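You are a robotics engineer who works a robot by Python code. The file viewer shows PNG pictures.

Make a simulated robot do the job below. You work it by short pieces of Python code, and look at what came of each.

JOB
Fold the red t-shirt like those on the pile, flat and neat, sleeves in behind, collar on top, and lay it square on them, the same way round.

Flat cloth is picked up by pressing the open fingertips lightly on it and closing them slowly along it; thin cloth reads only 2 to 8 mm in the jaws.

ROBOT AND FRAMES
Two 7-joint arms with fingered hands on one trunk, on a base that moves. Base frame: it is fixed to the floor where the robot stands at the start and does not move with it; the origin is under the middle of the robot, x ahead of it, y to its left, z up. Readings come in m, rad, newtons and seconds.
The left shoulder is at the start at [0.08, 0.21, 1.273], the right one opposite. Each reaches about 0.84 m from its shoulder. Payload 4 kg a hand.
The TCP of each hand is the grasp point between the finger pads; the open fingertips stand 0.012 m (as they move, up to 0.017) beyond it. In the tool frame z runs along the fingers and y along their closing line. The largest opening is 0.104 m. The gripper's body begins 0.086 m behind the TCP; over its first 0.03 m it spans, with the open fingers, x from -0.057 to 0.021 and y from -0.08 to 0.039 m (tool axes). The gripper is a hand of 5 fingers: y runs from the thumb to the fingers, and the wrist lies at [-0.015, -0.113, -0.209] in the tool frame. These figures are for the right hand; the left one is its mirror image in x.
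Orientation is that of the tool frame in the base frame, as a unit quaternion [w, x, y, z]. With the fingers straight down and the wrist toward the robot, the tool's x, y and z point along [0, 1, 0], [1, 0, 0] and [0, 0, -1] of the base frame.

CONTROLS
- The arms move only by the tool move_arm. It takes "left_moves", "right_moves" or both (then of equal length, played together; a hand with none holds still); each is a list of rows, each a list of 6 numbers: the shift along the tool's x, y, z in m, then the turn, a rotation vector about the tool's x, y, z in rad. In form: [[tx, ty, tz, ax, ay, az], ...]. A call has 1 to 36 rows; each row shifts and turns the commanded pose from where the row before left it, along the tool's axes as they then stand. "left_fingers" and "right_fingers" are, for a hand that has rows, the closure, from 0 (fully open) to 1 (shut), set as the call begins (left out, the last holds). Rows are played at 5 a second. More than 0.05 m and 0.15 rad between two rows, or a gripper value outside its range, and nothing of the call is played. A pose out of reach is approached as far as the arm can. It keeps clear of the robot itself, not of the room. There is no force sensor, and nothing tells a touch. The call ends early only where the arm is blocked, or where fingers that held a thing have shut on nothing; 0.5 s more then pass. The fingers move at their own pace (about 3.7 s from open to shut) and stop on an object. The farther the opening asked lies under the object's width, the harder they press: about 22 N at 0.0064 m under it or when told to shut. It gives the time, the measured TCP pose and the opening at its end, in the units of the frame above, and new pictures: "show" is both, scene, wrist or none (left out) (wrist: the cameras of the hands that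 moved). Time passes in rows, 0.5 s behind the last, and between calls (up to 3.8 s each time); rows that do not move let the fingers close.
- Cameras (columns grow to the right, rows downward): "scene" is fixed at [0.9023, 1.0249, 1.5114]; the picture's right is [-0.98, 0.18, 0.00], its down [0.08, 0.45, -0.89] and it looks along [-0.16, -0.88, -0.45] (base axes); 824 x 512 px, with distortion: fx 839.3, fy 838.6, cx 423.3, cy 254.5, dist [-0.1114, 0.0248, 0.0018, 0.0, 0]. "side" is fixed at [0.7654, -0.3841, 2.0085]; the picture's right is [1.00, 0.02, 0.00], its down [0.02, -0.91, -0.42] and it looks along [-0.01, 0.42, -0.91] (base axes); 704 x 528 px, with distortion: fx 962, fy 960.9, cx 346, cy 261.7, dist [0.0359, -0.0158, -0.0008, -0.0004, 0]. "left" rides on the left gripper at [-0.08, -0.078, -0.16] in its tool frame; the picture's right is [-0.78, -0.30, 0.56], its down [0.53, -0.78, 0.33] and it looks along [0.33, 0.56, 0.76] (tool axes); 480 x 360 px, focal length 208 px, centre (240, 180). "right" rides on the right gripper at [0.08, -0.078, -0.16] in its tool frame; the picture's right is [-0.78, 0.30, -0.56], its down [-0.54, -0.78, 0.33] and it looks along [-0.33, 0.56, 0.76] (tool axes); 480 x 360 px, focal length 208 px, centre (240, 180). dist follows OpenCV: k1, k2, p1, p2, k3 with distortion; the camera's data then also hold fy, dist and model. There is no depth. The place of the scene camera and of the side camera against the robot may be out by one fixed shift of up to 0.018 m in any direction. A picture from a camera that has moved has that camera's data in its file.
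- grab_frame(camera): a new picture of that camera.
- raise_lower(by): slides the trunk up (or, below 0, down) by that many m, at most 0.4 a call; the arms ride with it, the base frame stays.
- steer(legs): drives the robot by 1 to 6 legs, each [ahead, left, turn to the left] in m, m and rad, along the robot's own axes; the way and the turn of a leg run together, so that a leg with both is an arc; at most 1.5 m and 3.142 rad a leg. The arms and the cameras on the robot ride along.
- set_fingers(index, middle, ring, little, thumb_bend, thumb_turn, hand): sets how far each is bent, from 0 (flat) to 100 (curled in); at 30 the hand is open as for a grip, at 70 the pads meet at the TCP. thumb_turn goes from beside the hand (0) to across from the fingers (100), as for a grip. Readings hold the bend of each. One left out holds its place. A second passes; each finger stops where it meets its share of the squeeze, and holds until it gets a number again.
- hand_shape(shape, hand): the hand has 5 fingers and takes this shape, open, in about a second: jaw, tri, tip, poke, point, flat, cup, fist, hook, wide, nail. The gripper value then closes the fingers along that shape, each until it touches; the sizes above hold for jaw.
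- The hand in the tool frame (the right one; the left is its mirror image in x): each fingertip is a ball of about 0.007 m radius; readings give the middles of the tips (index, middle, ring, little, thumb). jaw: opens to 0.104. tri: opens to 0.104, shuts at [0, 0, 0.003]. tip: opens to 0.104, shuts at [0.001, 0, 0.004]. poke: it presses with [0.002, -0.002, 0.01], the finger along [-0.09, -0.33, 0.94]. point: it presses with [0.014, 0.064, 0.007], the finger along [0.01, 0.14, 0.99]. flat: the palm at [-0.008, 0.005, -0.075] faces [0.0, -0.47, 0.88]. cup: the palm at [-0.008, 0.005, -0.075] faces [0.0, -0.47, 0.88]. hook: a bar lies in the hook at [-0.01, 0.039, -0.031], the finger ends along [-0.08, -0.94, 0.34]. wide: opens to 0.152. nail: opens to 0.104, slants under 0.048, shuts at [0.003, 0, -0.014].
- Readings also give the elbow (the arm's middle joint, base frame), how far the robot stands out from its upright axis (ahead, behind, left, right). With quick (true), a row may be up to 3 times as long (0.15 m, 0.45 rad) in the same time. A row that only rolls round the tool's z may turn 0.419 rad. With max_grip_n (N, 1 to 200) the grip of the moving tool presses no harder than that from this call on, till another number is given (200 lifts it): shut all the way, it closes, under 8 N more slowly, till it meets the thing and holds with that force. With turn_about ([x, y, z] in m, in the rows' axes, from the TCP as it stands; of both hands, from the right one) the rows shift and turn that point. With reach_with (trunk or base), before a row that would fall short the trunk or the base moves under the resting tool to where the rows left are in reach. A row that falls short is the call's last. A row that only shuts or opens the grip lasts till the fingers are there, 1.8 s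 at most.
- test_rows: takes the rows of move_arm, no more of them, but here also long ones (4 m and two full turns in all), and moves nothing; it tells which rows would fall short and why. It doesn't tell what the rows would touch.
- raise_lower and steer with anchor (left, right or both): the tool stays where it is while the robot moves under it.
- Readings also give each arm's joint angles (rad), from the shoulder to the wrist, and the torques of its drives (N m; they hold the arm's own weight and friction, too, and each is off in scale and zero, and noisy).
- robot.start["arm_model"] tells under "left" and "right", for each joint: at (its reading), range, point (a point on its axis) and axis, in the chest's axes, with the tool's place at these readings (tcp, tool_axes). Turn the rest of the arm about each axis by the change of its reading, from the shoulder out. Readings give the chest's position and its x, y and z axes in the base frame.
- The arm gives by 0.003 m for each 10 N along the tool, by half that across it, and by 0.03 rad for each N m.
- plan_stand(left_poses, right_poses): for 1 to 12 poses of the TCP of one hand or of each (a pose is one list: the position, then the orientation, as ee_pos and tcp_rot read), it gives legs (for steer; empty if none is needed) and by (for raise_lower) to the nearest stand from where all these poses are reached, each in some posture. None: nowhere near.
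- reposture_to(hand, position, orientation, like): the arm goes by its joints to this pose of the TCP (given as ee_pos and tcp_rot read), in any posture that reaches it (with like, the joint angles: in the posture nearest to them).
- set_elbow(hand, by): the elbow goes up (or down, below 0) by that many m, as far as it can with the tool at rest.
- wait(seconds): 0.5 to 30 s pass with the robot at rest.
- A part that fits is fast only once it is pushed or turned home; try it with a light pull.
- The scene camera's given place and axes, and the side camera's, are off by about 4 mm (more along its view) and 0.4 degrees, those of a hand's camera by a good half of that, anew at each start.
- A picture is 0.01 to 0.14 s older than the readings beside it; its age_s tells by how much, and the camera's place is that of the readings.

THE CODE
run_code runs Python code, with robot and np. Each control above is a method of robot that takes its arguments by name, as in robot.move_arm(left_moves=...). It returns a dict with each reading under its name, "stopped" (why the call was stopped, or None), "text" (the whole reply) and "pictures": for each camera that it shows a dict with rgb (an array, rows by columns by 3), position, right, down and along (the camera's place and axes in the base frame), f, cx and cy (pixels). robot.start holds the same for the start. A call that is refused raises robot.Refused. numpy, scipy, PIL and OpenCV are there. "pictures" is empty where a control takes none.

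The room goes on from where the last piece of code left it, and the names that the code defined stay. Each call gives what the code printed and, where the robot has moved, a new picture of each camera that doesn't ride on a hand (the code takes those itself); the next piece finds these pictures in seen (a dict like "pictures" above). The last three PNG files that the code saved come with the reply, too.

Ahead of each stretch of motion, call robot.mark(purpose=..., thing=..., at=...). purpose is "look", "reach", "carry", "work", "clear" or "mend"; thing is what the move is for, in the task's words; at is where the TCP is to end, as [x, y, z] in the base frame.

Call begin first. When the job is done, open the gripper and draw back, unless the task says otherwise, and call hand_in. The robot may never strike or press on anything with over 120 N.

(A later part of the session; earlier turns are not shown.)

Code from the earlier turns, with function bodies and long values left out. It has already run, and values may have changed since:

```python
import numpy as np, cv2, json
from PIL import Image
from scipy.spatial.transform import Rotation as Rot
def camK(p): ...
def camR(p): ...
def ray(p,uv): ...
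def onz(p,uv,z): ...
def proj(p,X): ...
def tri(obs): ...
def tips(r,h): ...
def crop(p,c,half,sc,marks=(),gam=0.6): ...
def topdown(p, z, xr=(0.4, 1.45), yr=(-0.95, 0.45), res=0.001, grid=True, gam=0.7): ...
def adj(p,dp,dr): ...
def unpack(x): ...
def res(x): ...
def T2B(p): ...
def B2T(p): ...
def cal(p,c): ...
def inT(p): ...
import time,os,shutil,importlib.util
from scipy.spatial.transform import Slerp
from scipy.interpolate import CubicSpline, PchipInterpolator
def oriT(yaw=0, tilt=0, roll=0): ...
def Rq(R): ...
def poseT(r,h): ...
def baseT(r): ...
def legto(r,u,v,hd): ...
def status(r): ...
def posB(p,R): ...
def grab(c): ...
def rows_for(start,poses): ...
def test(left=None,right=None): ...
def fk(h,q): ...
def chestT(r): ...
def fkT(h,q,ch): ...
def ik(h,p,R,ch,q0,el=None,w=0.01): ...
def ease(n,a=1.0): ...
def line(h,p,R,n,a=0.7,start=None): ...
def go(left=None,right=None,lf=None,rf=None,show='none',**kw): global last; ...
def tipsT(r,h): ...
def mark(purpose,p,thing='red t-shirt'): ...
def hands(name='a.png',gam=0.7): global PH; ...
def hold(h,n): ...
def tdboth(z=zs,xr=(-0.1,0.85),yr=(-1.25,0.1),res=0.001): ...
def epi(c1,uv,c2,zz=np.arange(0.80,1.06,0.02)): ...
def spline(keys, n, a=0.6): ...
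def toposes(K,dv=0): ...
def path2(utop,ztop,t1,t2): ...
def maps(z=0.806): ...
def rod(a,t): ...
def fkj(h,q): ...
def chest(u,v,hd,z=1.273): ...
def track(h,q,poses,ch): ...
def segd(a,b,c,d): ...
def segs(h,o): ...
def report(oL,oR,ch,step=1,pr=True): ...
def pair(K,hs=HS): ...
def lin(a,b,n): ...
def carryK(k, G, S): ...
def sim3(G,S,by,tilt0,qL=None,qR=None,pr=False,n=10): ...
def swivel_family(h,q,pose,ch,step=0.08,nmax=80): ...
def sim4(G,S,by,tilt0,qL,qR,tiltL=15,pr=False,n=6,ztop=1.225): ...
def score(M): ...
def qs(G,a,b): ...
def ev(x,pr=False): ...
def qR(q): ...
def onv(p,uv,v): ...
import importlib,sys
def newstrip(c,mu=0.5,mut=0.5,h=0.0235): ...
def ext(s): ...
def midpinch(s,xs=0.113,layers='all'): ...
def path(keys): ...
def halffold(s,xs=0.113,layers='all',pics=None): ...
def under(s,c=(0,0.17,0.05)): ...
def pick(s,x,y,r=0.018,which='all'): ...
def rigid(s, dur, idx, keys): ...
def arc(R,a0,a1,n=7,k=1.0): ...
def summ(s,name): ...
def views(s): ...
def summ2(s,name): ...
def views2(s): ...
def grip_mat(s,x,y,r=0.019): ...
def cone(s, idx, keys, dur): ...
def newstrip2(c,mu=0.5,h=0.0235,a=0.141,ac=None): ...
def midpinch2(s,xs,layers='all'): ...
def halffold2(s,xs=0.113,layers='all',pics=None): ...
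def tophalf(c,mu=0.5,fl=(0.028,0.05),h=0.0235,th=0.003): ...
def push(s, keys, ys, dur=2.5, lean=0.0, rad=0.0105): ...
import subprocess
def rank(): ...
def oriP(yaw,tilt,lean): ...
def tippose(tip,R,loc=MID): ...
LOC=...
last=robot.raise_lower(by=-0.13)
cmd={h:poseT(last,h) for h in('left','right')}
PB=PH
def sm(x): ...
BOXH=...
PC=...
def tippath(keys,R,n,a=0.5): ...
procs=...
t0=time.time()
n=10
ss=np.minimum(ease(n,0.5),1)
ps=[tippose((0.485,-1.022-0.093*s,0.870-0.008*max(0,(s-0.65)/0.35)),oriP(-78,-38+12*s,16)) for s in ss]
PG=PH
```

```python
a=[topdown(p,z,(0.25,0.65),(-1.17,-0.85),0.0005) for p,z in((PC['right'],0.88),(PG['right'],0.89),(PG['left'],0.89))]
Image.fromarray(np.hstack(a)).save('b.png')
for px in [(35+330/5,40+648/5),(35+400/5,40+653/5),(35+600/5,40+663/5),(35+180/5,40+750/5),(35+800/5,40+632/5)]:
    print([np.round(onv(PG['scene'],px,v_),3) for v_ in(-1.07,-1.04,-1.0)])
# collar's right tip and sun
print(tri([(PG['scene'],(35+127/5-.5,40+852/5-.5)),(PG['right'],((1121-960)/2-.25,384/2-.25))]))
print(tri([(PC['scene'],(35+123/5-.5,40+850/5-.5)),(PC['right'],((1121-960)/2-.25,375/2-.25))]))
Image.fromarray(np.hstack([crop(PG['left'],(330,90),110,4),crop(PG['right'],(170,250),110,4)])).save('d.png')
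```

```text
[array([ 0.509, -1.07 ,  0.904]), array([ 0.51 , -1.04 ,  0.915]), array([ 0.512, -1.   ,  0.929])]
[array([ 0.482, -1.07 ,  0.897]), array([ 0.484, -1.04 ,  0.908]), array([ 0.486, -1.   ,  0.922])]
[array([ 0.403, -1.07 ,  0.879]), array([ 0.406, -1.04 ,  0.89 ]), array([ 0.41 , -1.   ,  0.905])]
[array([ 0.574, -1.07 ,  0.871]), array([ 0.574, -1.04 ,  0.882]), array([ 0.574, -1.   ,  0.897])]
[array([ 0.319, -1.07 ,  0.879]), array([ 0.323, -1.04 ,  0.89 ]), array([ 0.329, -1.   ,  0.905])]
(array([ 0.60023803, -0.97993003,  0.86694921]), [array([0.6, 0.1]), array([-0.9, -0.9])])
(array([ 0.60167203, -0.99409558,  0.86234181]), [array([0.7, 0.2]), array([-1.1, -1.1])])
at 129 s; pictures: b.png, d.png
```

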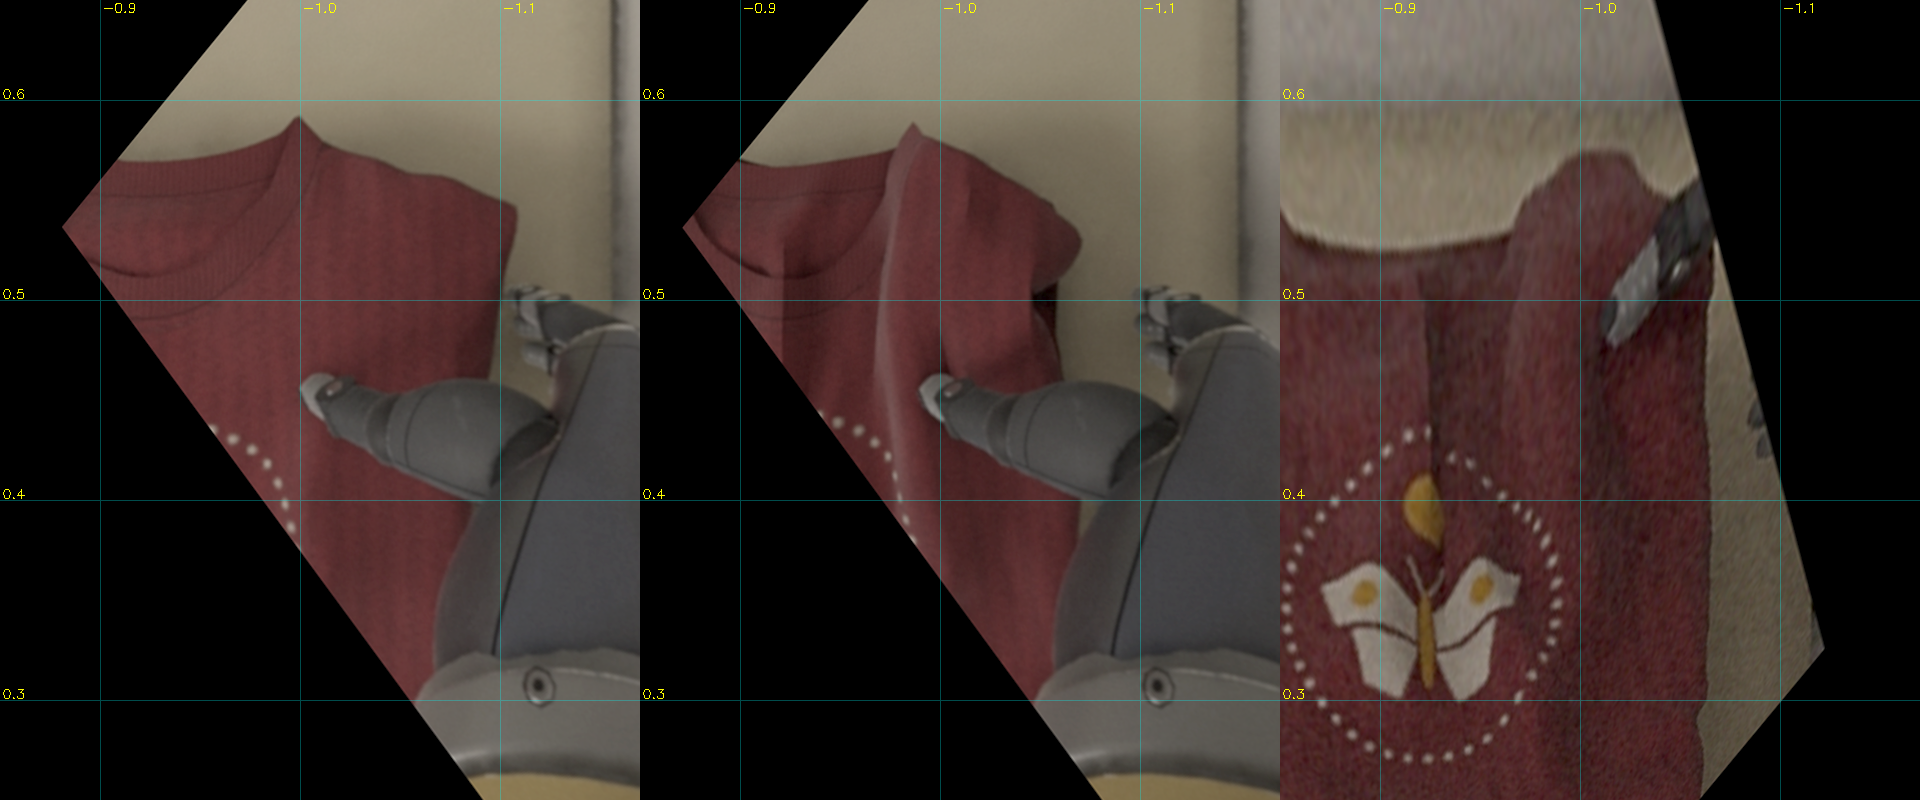

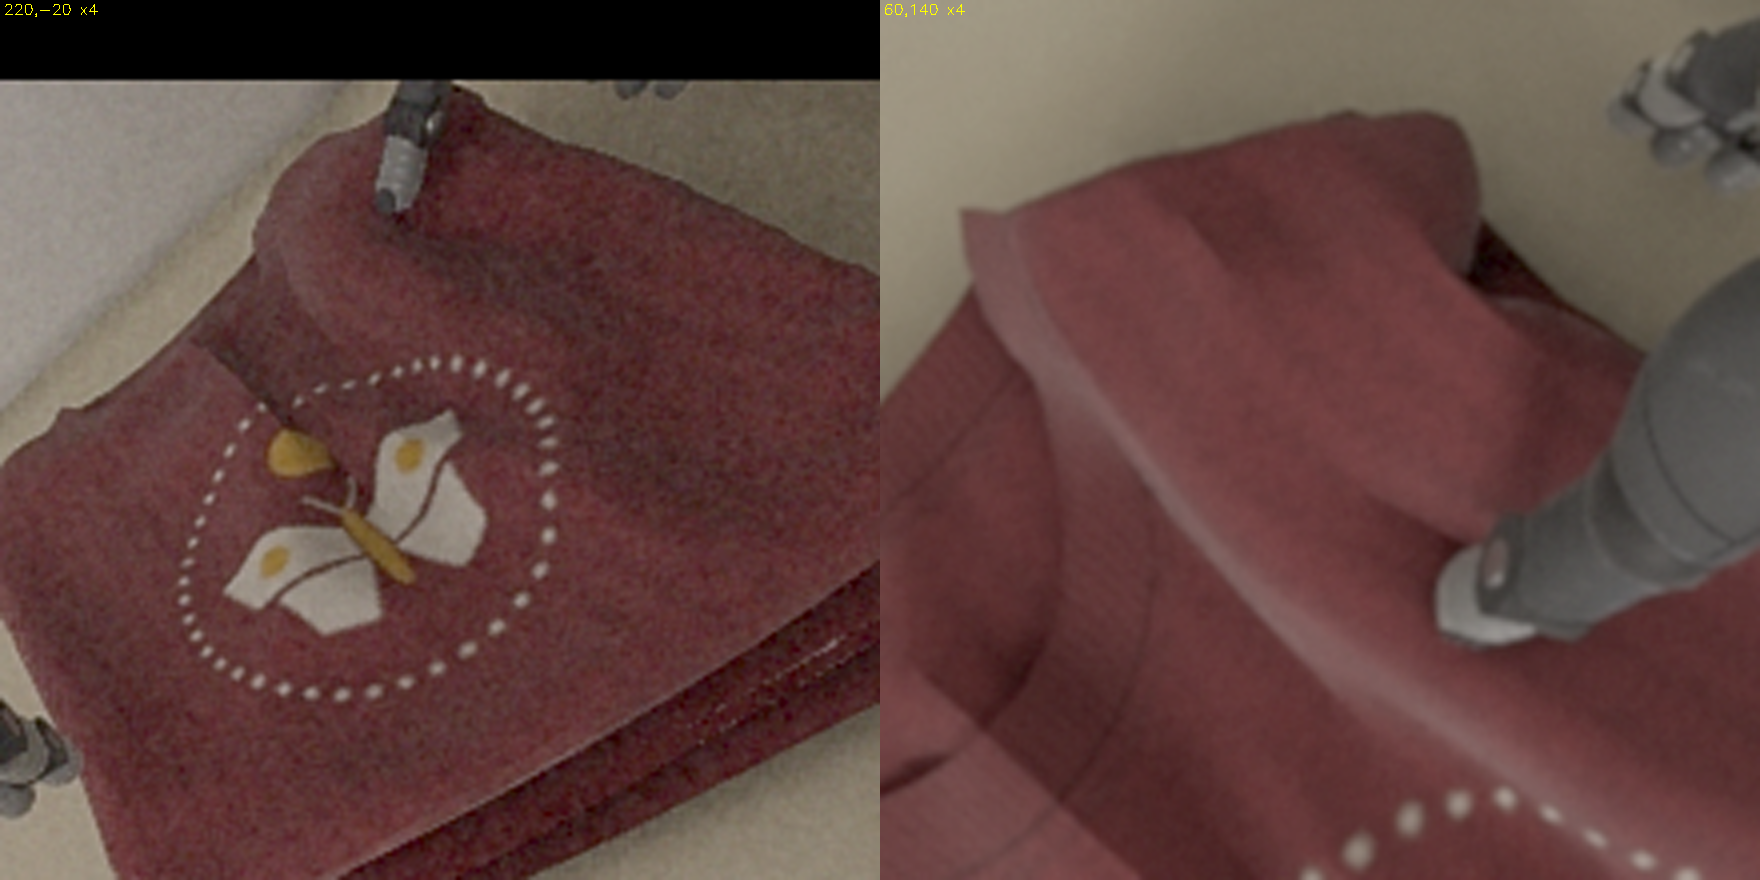

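```python
RFL=oriT(0,22)
p0,Ra=cmd['right']
keysT=np.array([p0,p0+[0,0,0.03],(0.468,-1.03,0.945),(0.459,-0.995,0.955)])
dd=np.r_[0,np.cumsum(np.linalg.norm(np.diff(keysT,axis=0),axis=1))]; ff=PchipInterpolator(dd/dd[-1],keysT)
n=16; sl=Slerp([0,1],Rot.from_matrix([Ra,RFL]))
ss=np.minimum(np.cumsum(np.r_[0.07,0.11,0.13,0.12,0.1,0.09,0.08,0.07,0.06,0.05,0.04,0.03,0.02,0.015,0.01,0.005]),1)
ps=[(ff(s),sl(sm((i-1)/14)).as_matrix()) for i,s in enumerate(ss)]
rw=np.array(rows_for(cmd['right'],ps)); print(np.linalg.norm(rw[:,:3],axis=1).round(3),np.linalg.norm(rw[:,3:],axis=1).round(3))
for p,R in ps:
    W=p+LOC@R.T; B=p+BOXH@R.T
    print('mid',W[1].round(3),'thumb',W[4].round(3),'min v',B[:,1].min().round(3))
ch=chestT(last); pr=ps+line('right',(0.459,-0.995,0.822),RFL,6,start=ps[-1])
oR=track('right',last['right_joint angles'],pr,ch); oL=track('left',last['left_joint angles'],[cmd['left']]*len(pr),ch)
rs=report(oL,oR,ch,step=4); print(rs.min(0).round(3))
print(test(right=pr)['text'])
```

```text
[0.009 0.012 0.012 0.012 0.013 0.011 0.009 0.007 0.007 0.006 0.004 0.003 0.002 0.002 0.001 0.001] [0.    0.    0.063 0.082 0.098 0.11  0.12  0.126 0.129 0.129 0.126 0.12  0.11  0.098 0.082 0.063]
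mid [ 0.486 -1.114  0.871] thumb [ 0.46  -1.008  0.92 ] min v -1.159
mid [ 0.486 -1.114  0.883] thumb [ 0.46  -1.008  0.932] min v -1.159
mid [ 0.489 -1.114  0.897] thumb [ 0.457 -1.008  0.942] min v -1.16
mid [ 0.49  -1.107  0.908] thumb [ 0.45  -1.001  0.948] min v -1.155
mid [ 0.492 -1.096  0.918] thumb [ 0.443 -0.992  0.951] min v -1.145
mid [ 0.494 -1.085  0.926] thumb [ 0.435 -0.985  0.952] min v -1.136
mid [ 0.498 -1.076  0.934] thumb [ 0.428 -0.98   0.951] min v -1.128
mid [ 0.501 -1.066  0.941] thumb [ 0.422 -0.977  0.949] min v -1.119
mid [ 0.505 -1.057  0.947] thumb [ 0.416 -0.976  0.946] min v -1.11
mid [ 0.508 -1.047  0.953] thumb [ 0.412 -0.977  0.944] min v -1.101
mid [ 0.51  -1.038  0.958] thumb [ 0.408 -0.978  0.941] min v -1.091
mid [ 0.512 -1.029  0.963] thumb [ 0.406 -0.981  0.938] min v -1.081
mid [ 0.514 -1.022  0.967] thumb [ 0.405 -0.985  0.935] min v -1.073
mid [ 0.515 -1.015  0.97 ] thumb [ 0.404 -0.989  0.933] min v -1.065
mid [ 0.515 -1.01   0.972] thumb [ 0.404 -0.992  0.932] min v -1.058
mid [ 0.515 -1.006  0.973] thumb [ 0.404 -0.995  0.931] min v -1.053
0 L [-0.01  1.15 -1.82  1.85  0.43 -1.76  1.95] [ 0.21 -0.53  1.19] R [ 0.21  0.78 -0.1   0.86 -0.06 -1.29  1.23] [ 0.1  -1.    1.08] [ 0.25  0.72  0.19  0.23 -1.07  1.08  0.  ]
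4 L [-0.01  1.15 -1.82  1.85  0.43 -1.76  1.95] [ 0.21 -0.53  1.19] R [ 0.21  0.7  -0.17  1.1  -0.08 -1.33  1.08] [ 0.08 -1.    1.07] [ 0.25  0.68  0.19  0.23 -1.04  1.07  0.  ]
8 L [-0.01  1.15 -1.82  1.85  0.43 -1.76  1.95] [ 0.21 -0.53  1.19] R [ 0.25  0.53 -0.29  1.34 -0.09 -1.15  0.76] [ 0.04 -1.    1.04] [ 0.25  0.86  0.19  0.23 -1.01  1.04  0.  ]
12 L [-0.01  1.15 -1.82  1.85  0.43 -1.76  1.95] [ 0.21 -0.53  1.19] R [ 0.36  0.4  -0.39  1.44  0.04 -0.88  0.28] [ 0.   -1.    1.03] [ 0.25  1.12  0.19  0.23 -1.    1.03  0.  ]
16 L [-0.01  1.15 -1.82  1.85  0.43 -1.76  1.95] [ 0.21 -0.53  1.19] R [ 0.45  0.35 -0.45  1.43  0.21 -0.71 -0.06] [-0.02 -1.    1.02] [ 0.25  1.14  0.2   0.23 -1.01  1.02  0.  ]
20 L [-0.01  1.15 -1.82  1.85  0.43 -1.76  1.95] [ 0.21 -0.53  1.19] R [ 0.44  0.32 -0.48  1.1   0.27 -0.37 -0.14] [-0.02 -1.    1.02] [ 0.25  1.07  0.21  0.23 -1.01  1.02  0.  ]
21 L [-0.01  1.15 -1.82  1.85  0.43 -1.76  1.95] [ 0.21 -0.53  1.19] R [ 0.44  0.33 -0.49  1.05  0.29 -0.32 -0.15] [-0.02 -1.    1.02] [ 0.25  1.01  0.21  0.23 -1.01  1.02  0.  ]
[ 0.246  0.665  0.184  0.226 -1.068  1.02   0.   ]
every row is in reach
right fingertips at the last pose, as now bent (base frame): [[1.251, -0.561, 0.842], [1.256, -0.577, 0.841], [1.259, -0.593, 0.845], [1.254, -0.611, 0.861], [1.146, -0.595, 0.799]]
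at 131 s; pictures: scene, side
```

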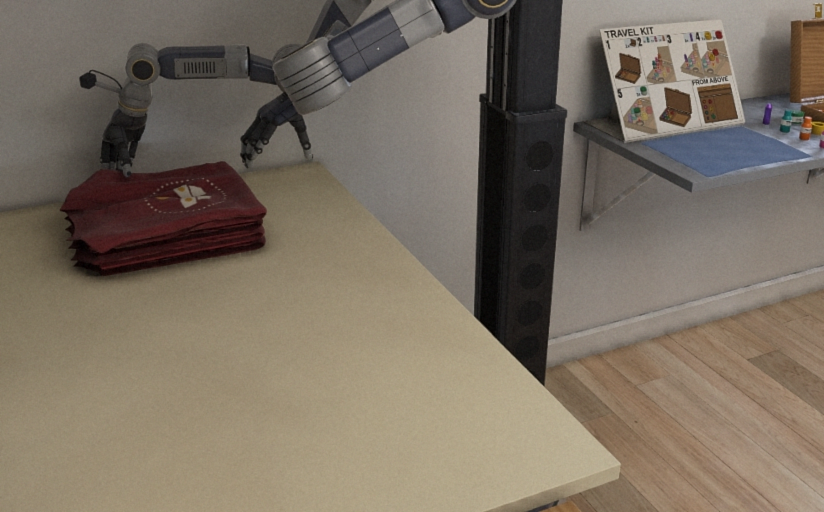

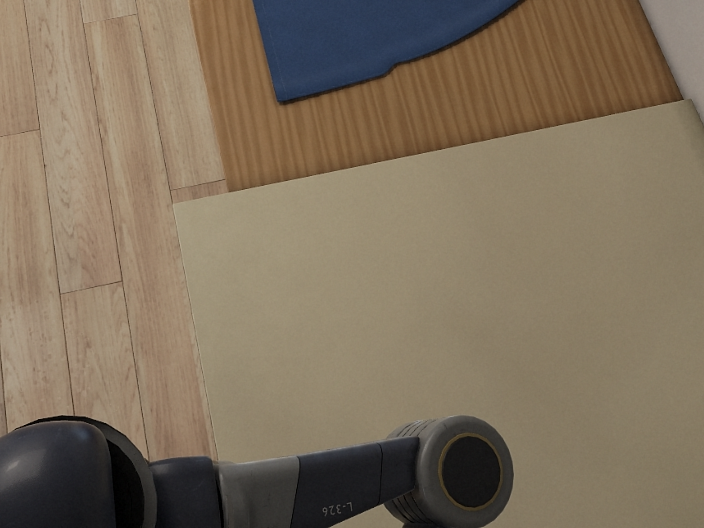

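```python
mark('mend',ps[-1][0])
go(right=ps)
last=robot.hand_shape(shape='flat',hand='right')
print(last['right_fingertips'],last['right_bend']); print(tipsT(last,'right').round(3))
hands(); PI=PH
Image.fromarray(crop(PH['scene'],(165,170),130,5)).save('c.png')
```

```text
t 134.5 stopped None base [-0.158 -0.742 -0.048] chest z 1.3105
  left [ 0.1989 -0.8117  0.9703] z [ 0.071 -0.    -0.997] y [ 0.997 -0.002  0.071] gap 0.0978 elbow [ 0.207 -0.53   1.191] q [-0.01, 1.145, -1.819, 1.859, 0.431, -1.768, 1.957]
  right [ 0.4589 -0.9929  0.9551] z [ 0.378  0.    -0.926] y [0.926 0.001 0.378] gap 0.095 elbow [-0.017 -1.002  1.023] q [0.45, 0.354, -0.459, 1.473, 0.195, -0.754, -0.044]
  err left [ 0.2 -0.1 -0.6] [0. 0. 0.] tq [0.21, 6.67, 3.19, 2.45, -0.89, -0.25, 0.05]
  err right [-0.1  2.1  0.1] [-0.    -0.003  0.001] tq [-0.13, 8.09, 0.9, 6.07, 0.26, 1.24, -0.07]
[[0.011, 0.0932, -0.0201], [-0.0105, 0.1051, -0.0179], [-0.0326, 0.0945, -0.0212], [-0.0531, 0.0726, -0.031], [0.0473, 0.053, -0.0449]] [2.0, 1.0, 2.0, 5.0, 32.0, 8.0]
[[ 0.537 -0.982  1.009]
 [ 0.549 -1.004  1.011]
 [ 0.538 -1.026  1.01 ]
 [ 0.514 -1.046  1.011]
 [ 0.491 -0.946  1.017]]
at 136 s; pictures: scene, side, a.png, c.png
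```

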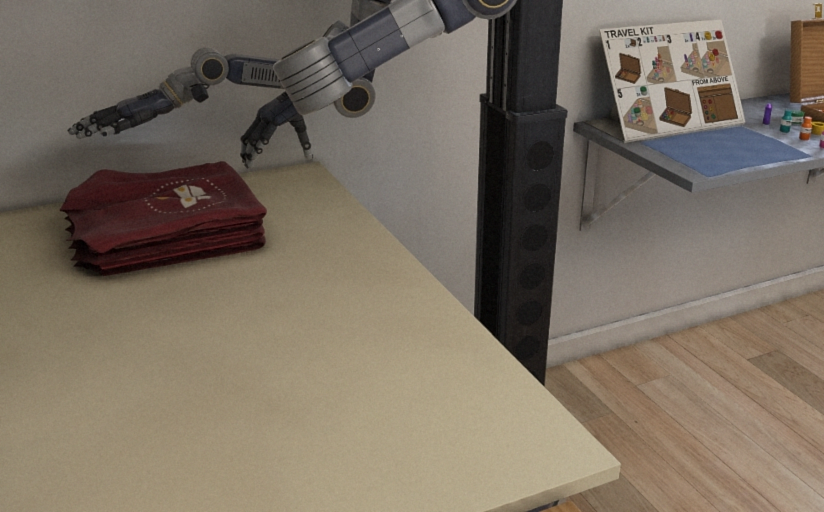

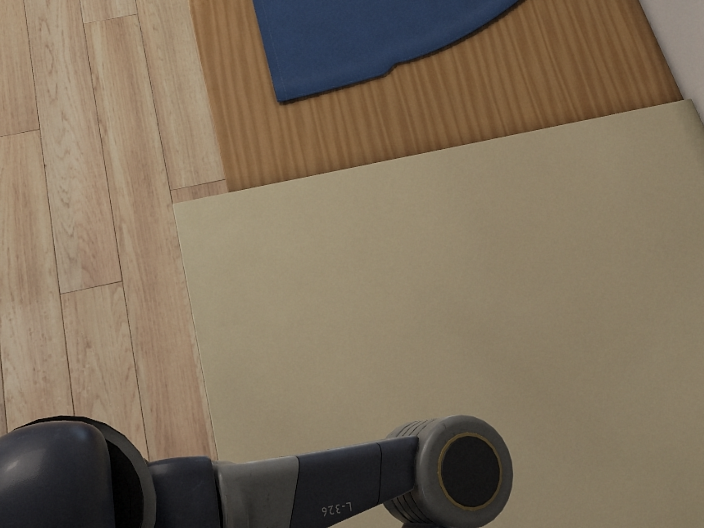

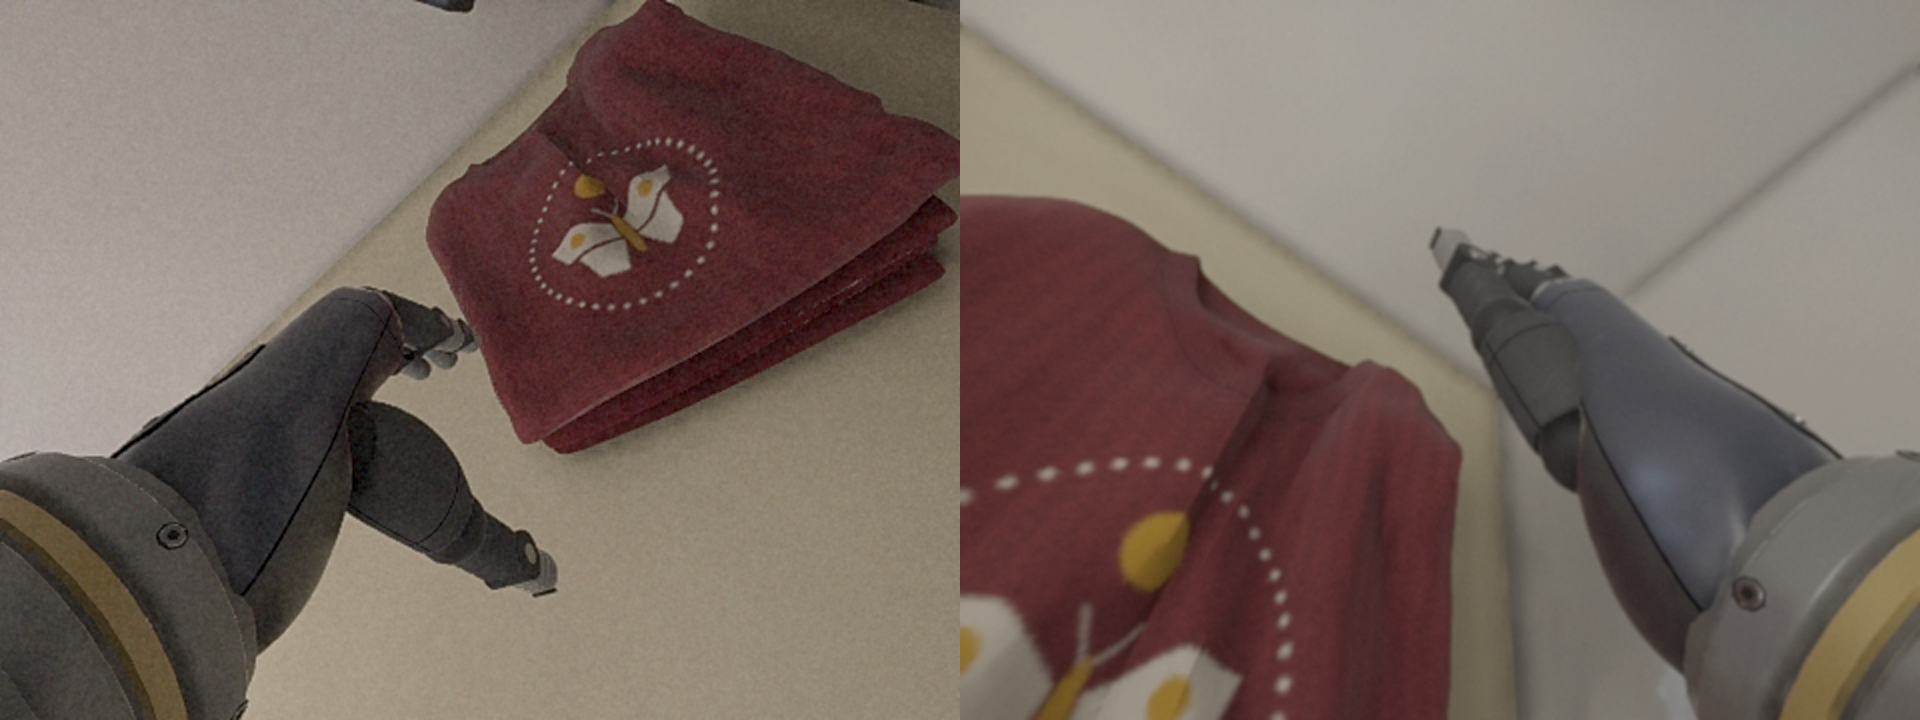

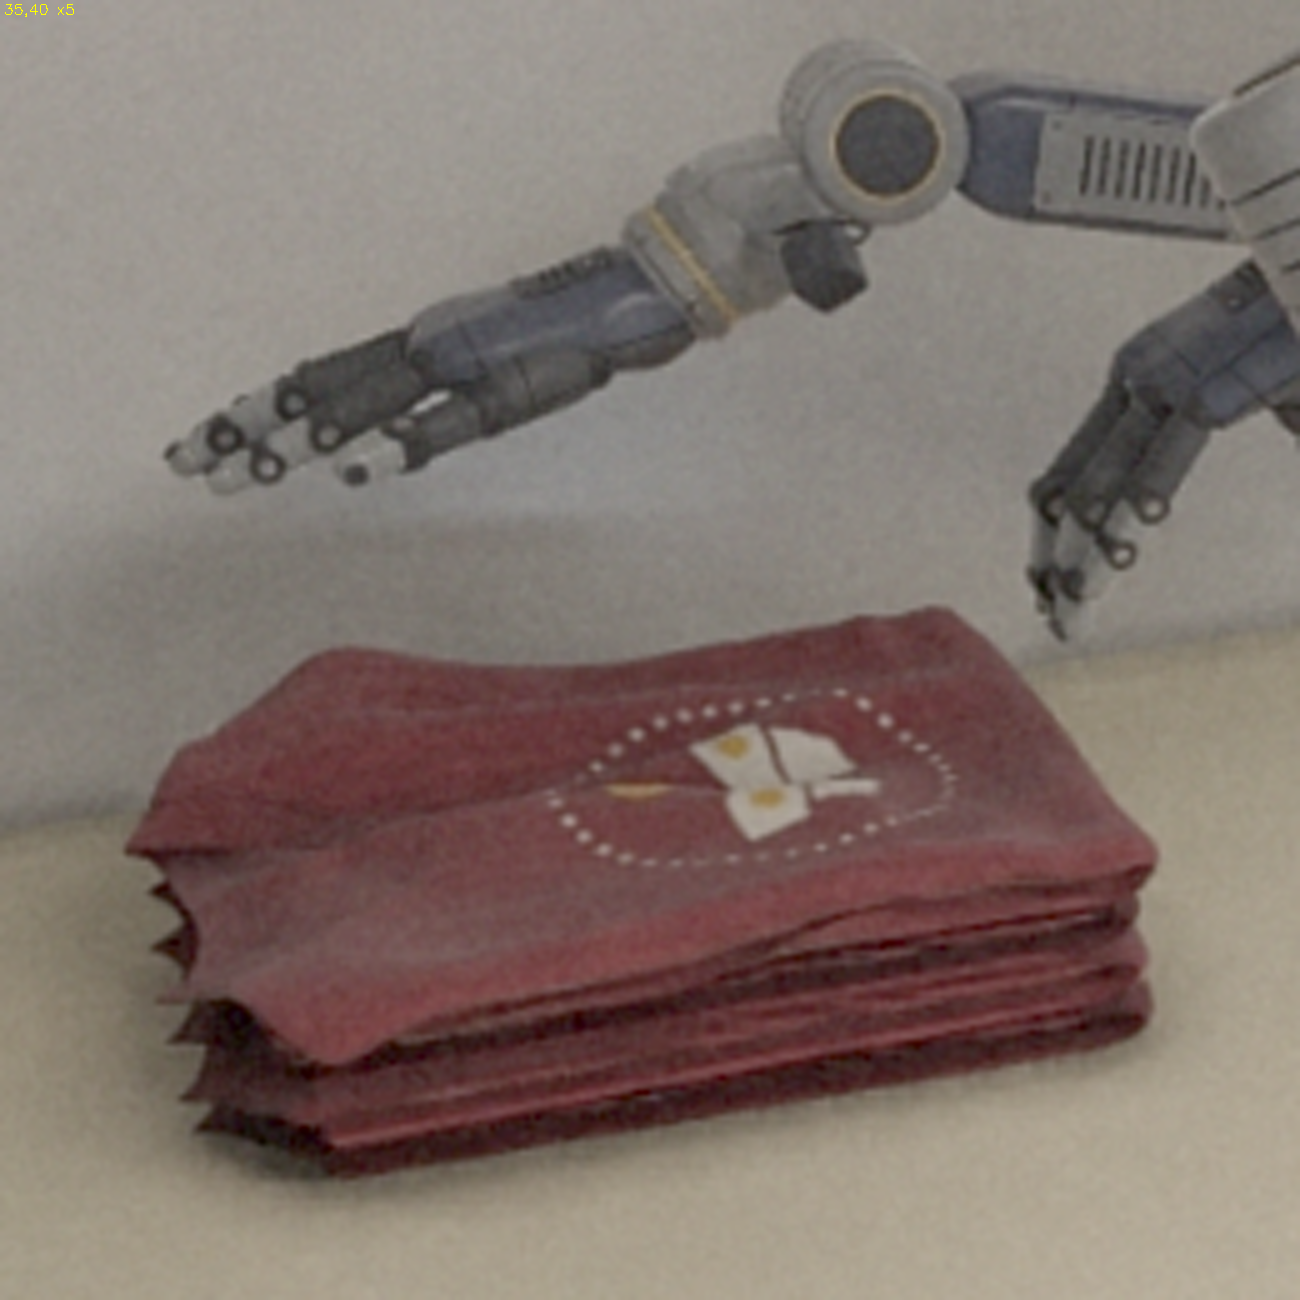

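```python
MF=np.array([-0.0105,0.1051,-0.0179]); RFL=oriT(0,26)
def fl(u,v,zpad,R=None): 
    R=RFL if R is None else R
    return tippose((u,v,zpad+0.007),R,MF)
ps=line('right',fl(0.562,-1.004,0.93)[0],RFL,5)
ps+=[fl(0.562,v_,z_) for v_,z_ in((-1.004,0.918),(-1.004,0.908),(-1.007,0.901),(-1.012,0.897),(-1.018,0.894),(-1.024,0.891),(-1.028,0.887),(-1.029,0.882),(-1.029,0.878),(-1.029,0.875))]
p,R=ps[-1]; print(p, (p+np.array([[0.08,-0.078,-0.16],[-0.008,0.005,-0.075],[-0.015,-0.113,-0.209]])@R.T).round(3))
print(test(right=ps)['text'])
mark('mend',ps[-1][0])
go(right=ps)
print(tipsT(last,'right').round(3),last['right_bend'])
hands(); PJ=PH
Image.fromarray(crop(PH['scene'],(165,170),130,5)).save('c.png')
```

```text
[ 0.47538359 -1.0185      0.81983878] [[ 0.335 -0.938  0.929]
 [ 0.447 -1.026  0.889]
 [ 0.282 -1.033  0.958]]
every row is in reach
right fingertips at the last pose, as now bent (base frame): [[1.29, -0.57, 0.88], [1.307, -0.588, 0.884], [1.303, -0.612, 0.884], [1.283, -0.639, 0.882], [1.239, -0.553, 0.887]]
t 141.1 stopped None base [-0.158 -0.742 -0.048] chest z 1.3106
  left [ 0.1988 -0.8116  0.9703] z [ 0.071 -0.    -0.997] y [ 0.997 -0.002  0.071] gap 0.0978 elbow [ 0.207 -0.53   1.191] q [-0.01, 1.145, -1.819, 1.859, 0.431, -1.768, 1.957]
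  right [ 0.4754 -1.0164  0.8204] z [ 0.44   0.002 -0.898] y [0.898 0.004 0.44 ] gap 0.0 elbow [-0.013 -1.021  1.028] q [0.562, 0.393, -0.667, 0.955, 0.55, -0.183, -0.323]
  err left [ 0.1 -0.1 -0.6] [0. 0. 0.] tq [0.41, 6.36, 3.14, 2.14, -0.9, -0.21, 0.01]
  err right [-0.   2.1  0.6] [ 0.    -0.002  0.005] tq [-0.5, 8.46, 1.3, 5.69, 0.15, 1.05, -0.11]
[[ 0.549 -1.005  0.882]
 [ 0.562 -1.027  0.885]
 [ 0.553 -1.049  0.885]
 [ 0.527 -1.071  0.882]
 [ 0.505 -0.976  0.887]] [0.0, 0.0, 0.0, 2.0, 70.0, 0.0]
at 141 s; pictures: scene, side, a.png, c.png
```

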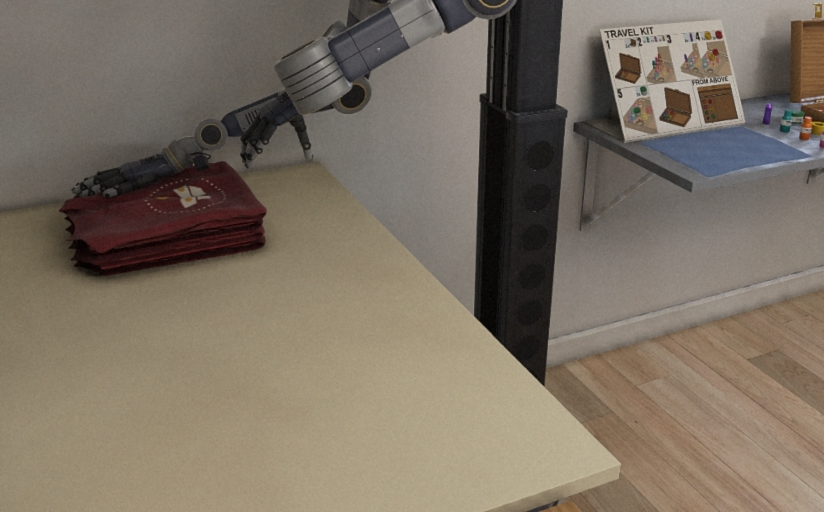

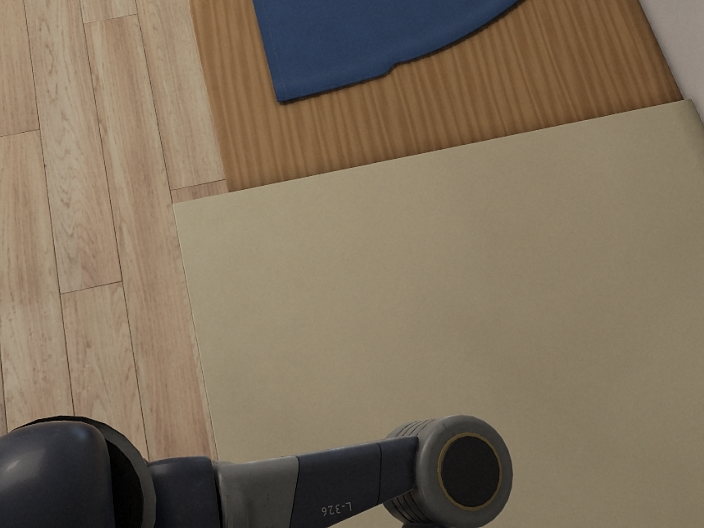

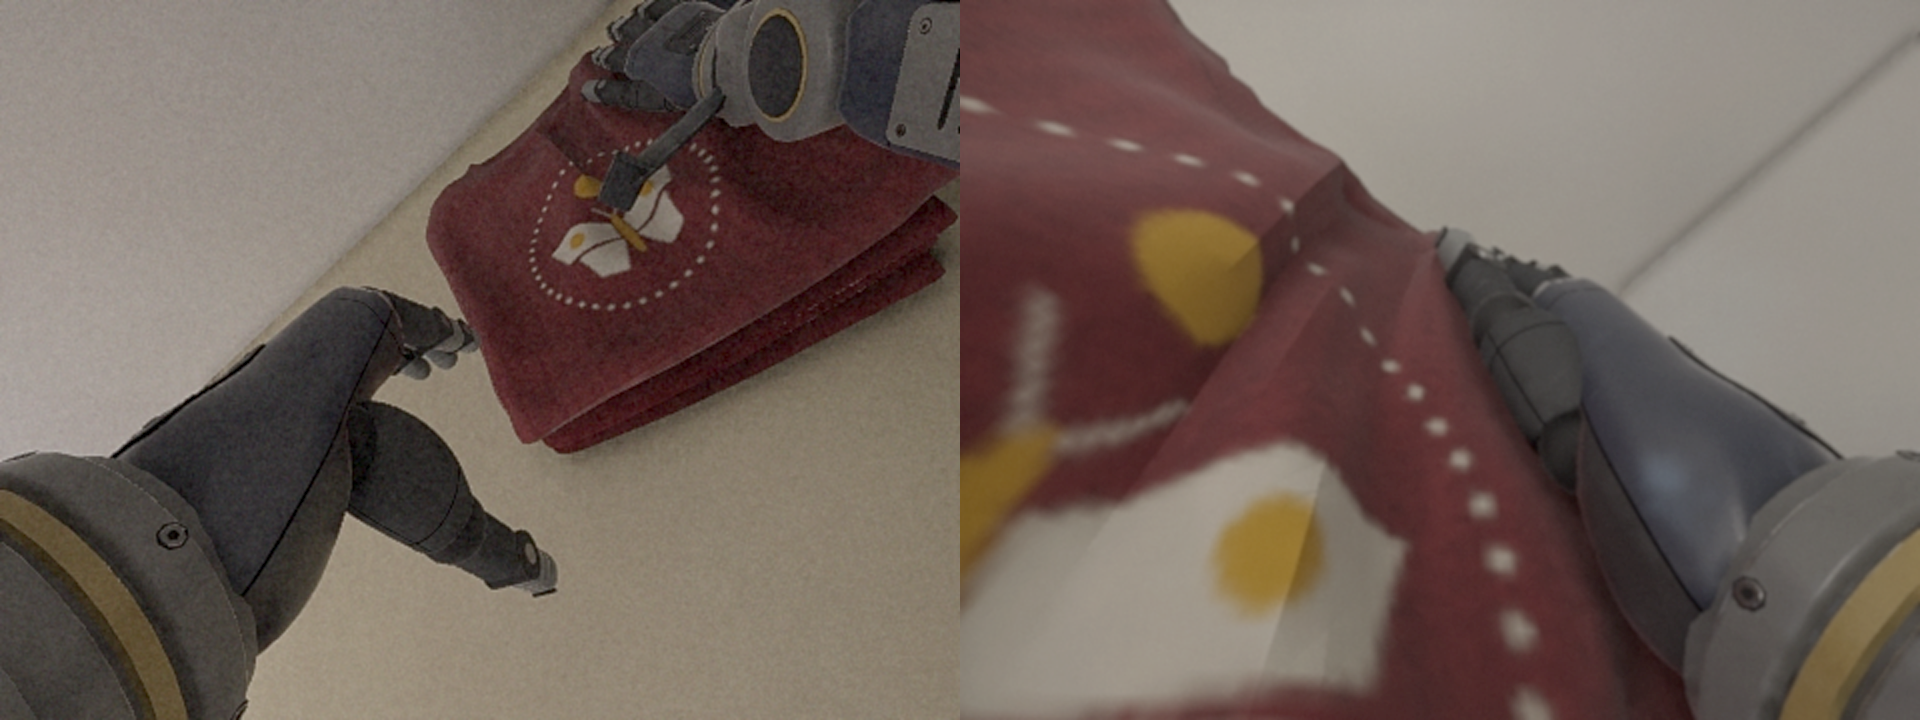

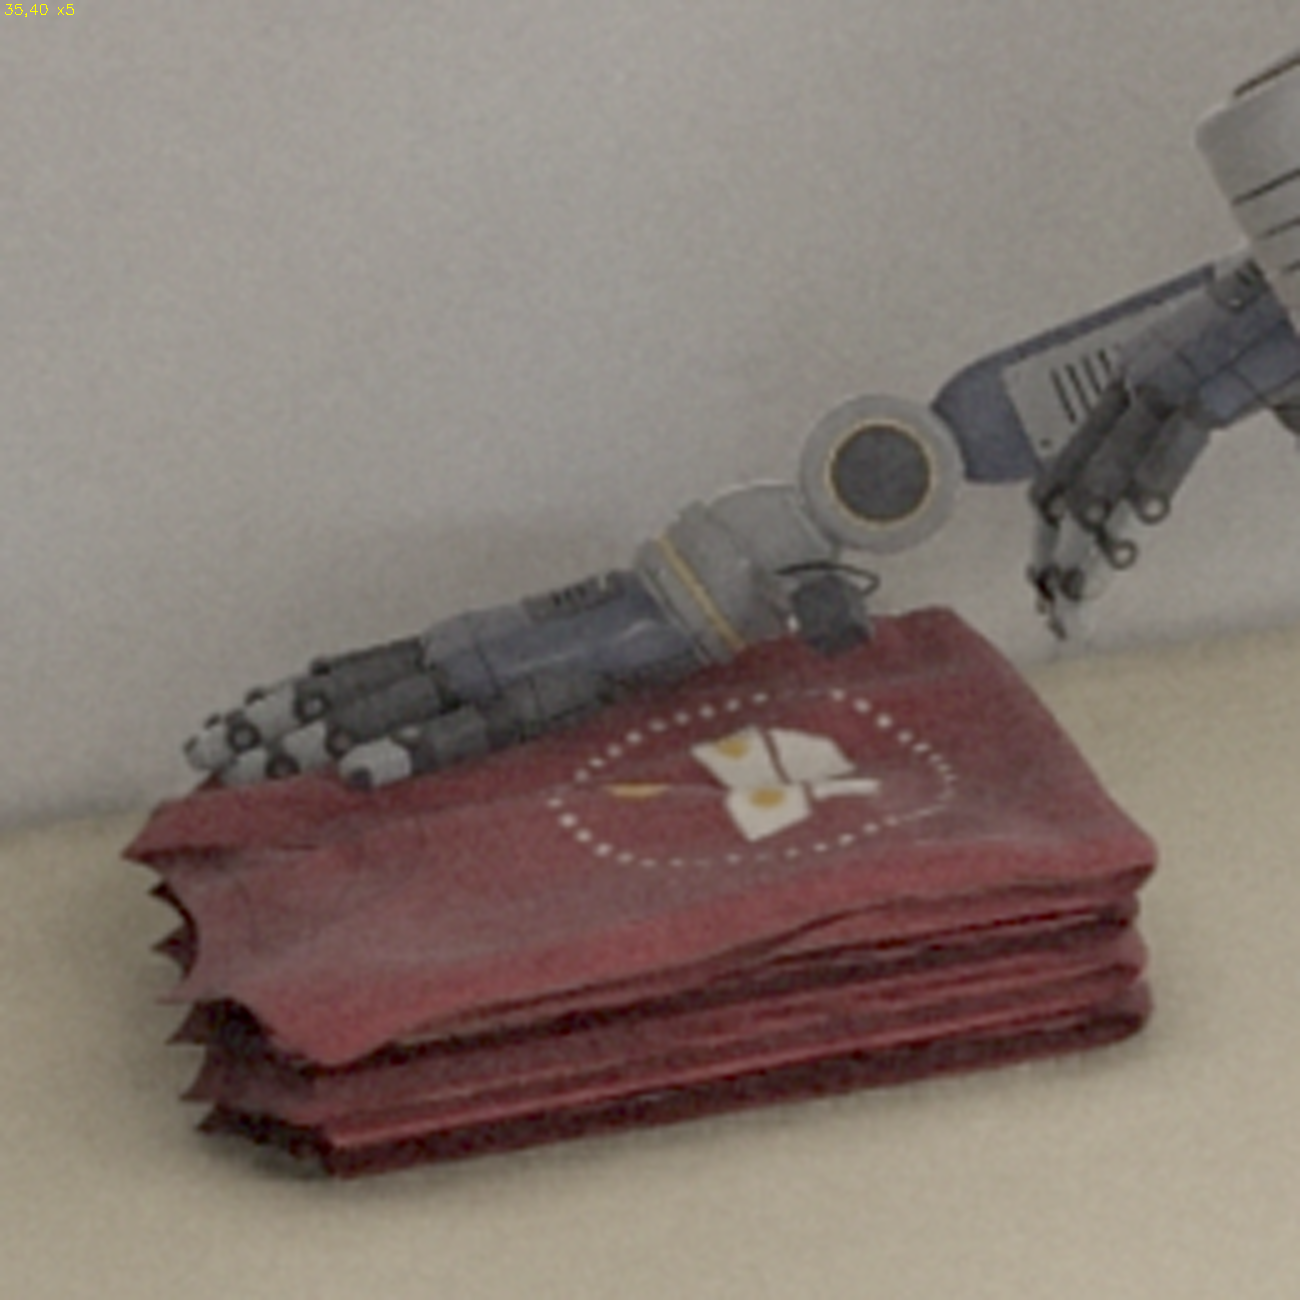

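```python
Image.fromarray(np.hstack([crop(p['left'],(335,90),90,3.6) for p in(PB,PI,PJ)])).save('d.png')
a=[topdown(p['left'],0.878,(0.22,0.62),(-1.12,-0.84),0.0005) for p in(PB,PI,PJ)]
Image.fromarray(np.hstack(a)).save('b.png')
```

```text
at 141 s; pictures: d.png, b.png
```

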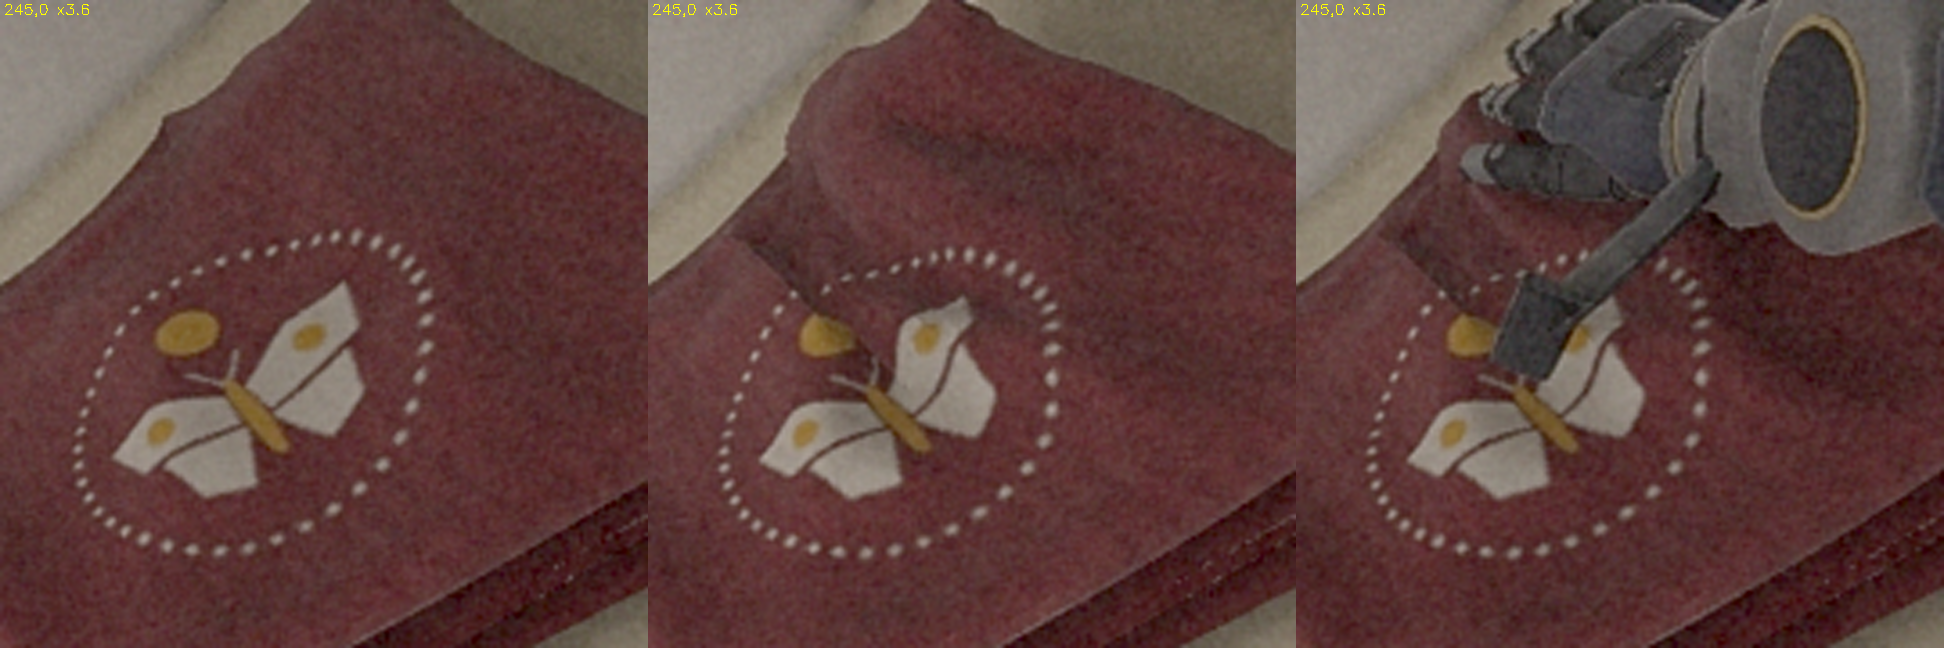

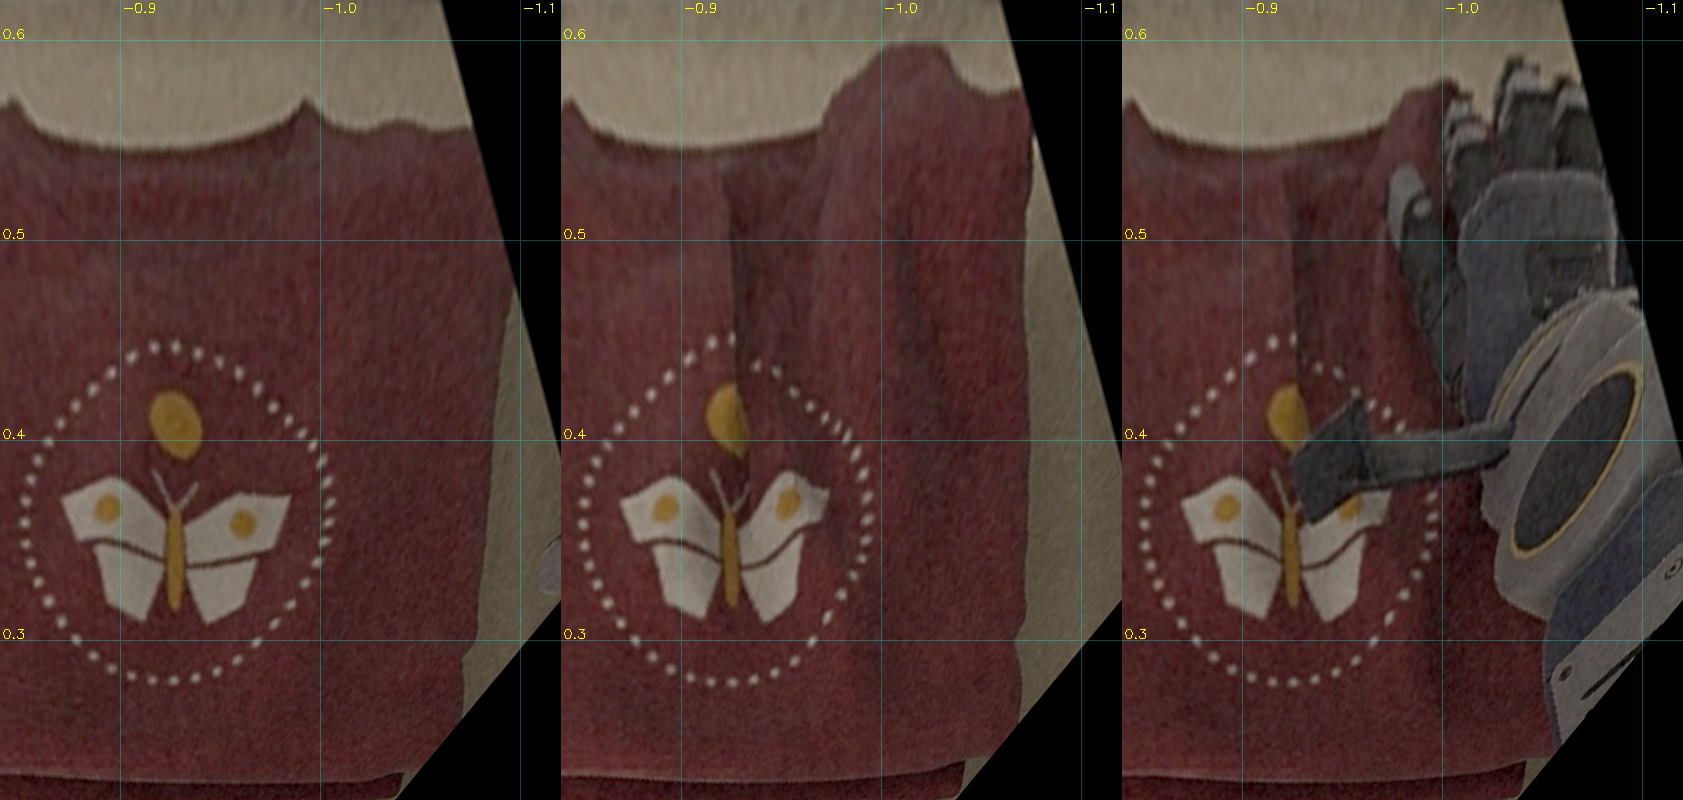

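```python
ps=line('right',fl(0.562,-1.029,0.975)[0],RFL,8)
mark('mend',ps[-1][0])
go(right=ps)
hands(); PK=PH
Image.fromarray(crop(PH['scene'],(165,170),130,5)).save('c.png')
a=[topdown(p,0.88,(0.22,0.62),(-1.14,-0.84),0.0005) for p in(PB['left'],PK['left'],PK['right'])]
Image.fromarray(np.hstack(a)).save('b.png')
```

```text
t 143.3 stopped None base [-0.158 -0.742 -0.048] chest z 1.3105
  left [ 0.1989 -0.8117  0.9703] z [ 0.071 -0.    -0.997] y [ 0.997 -0.002  0.071] gap 0.0978 elbow [ 0.207 -0.53   1.191] q [-0.01, 1.145, -1.819, 1.859, 0.431, -1.768, 1.957]
  right [ 0.4747 -1.0165  0.92  ] z [ 0.44   0.003 -0.898] y [0.898 0.007 0.44 ] gap 0.0 elbow [-0.02  -1.011  1.024] q [0.536, 0.36, -0.518, 1.309, 0.335, -0.527, -0.18]
  err left [ 0.2 -0.1 -0.6] [0. 0. 0.] tq [0.16, 6.8, 3.29, 2.19, -0.92, -0.22, 0.02]
  err right [-0.7  2.   0.2] [-0.    -0.002  0.008] tq [-0.23, 9.14, 1.05, 6.24, 0.21, 1.37, -0.06]
at 144 s; pictures: scene, side, a.png, c.png, b.png
```

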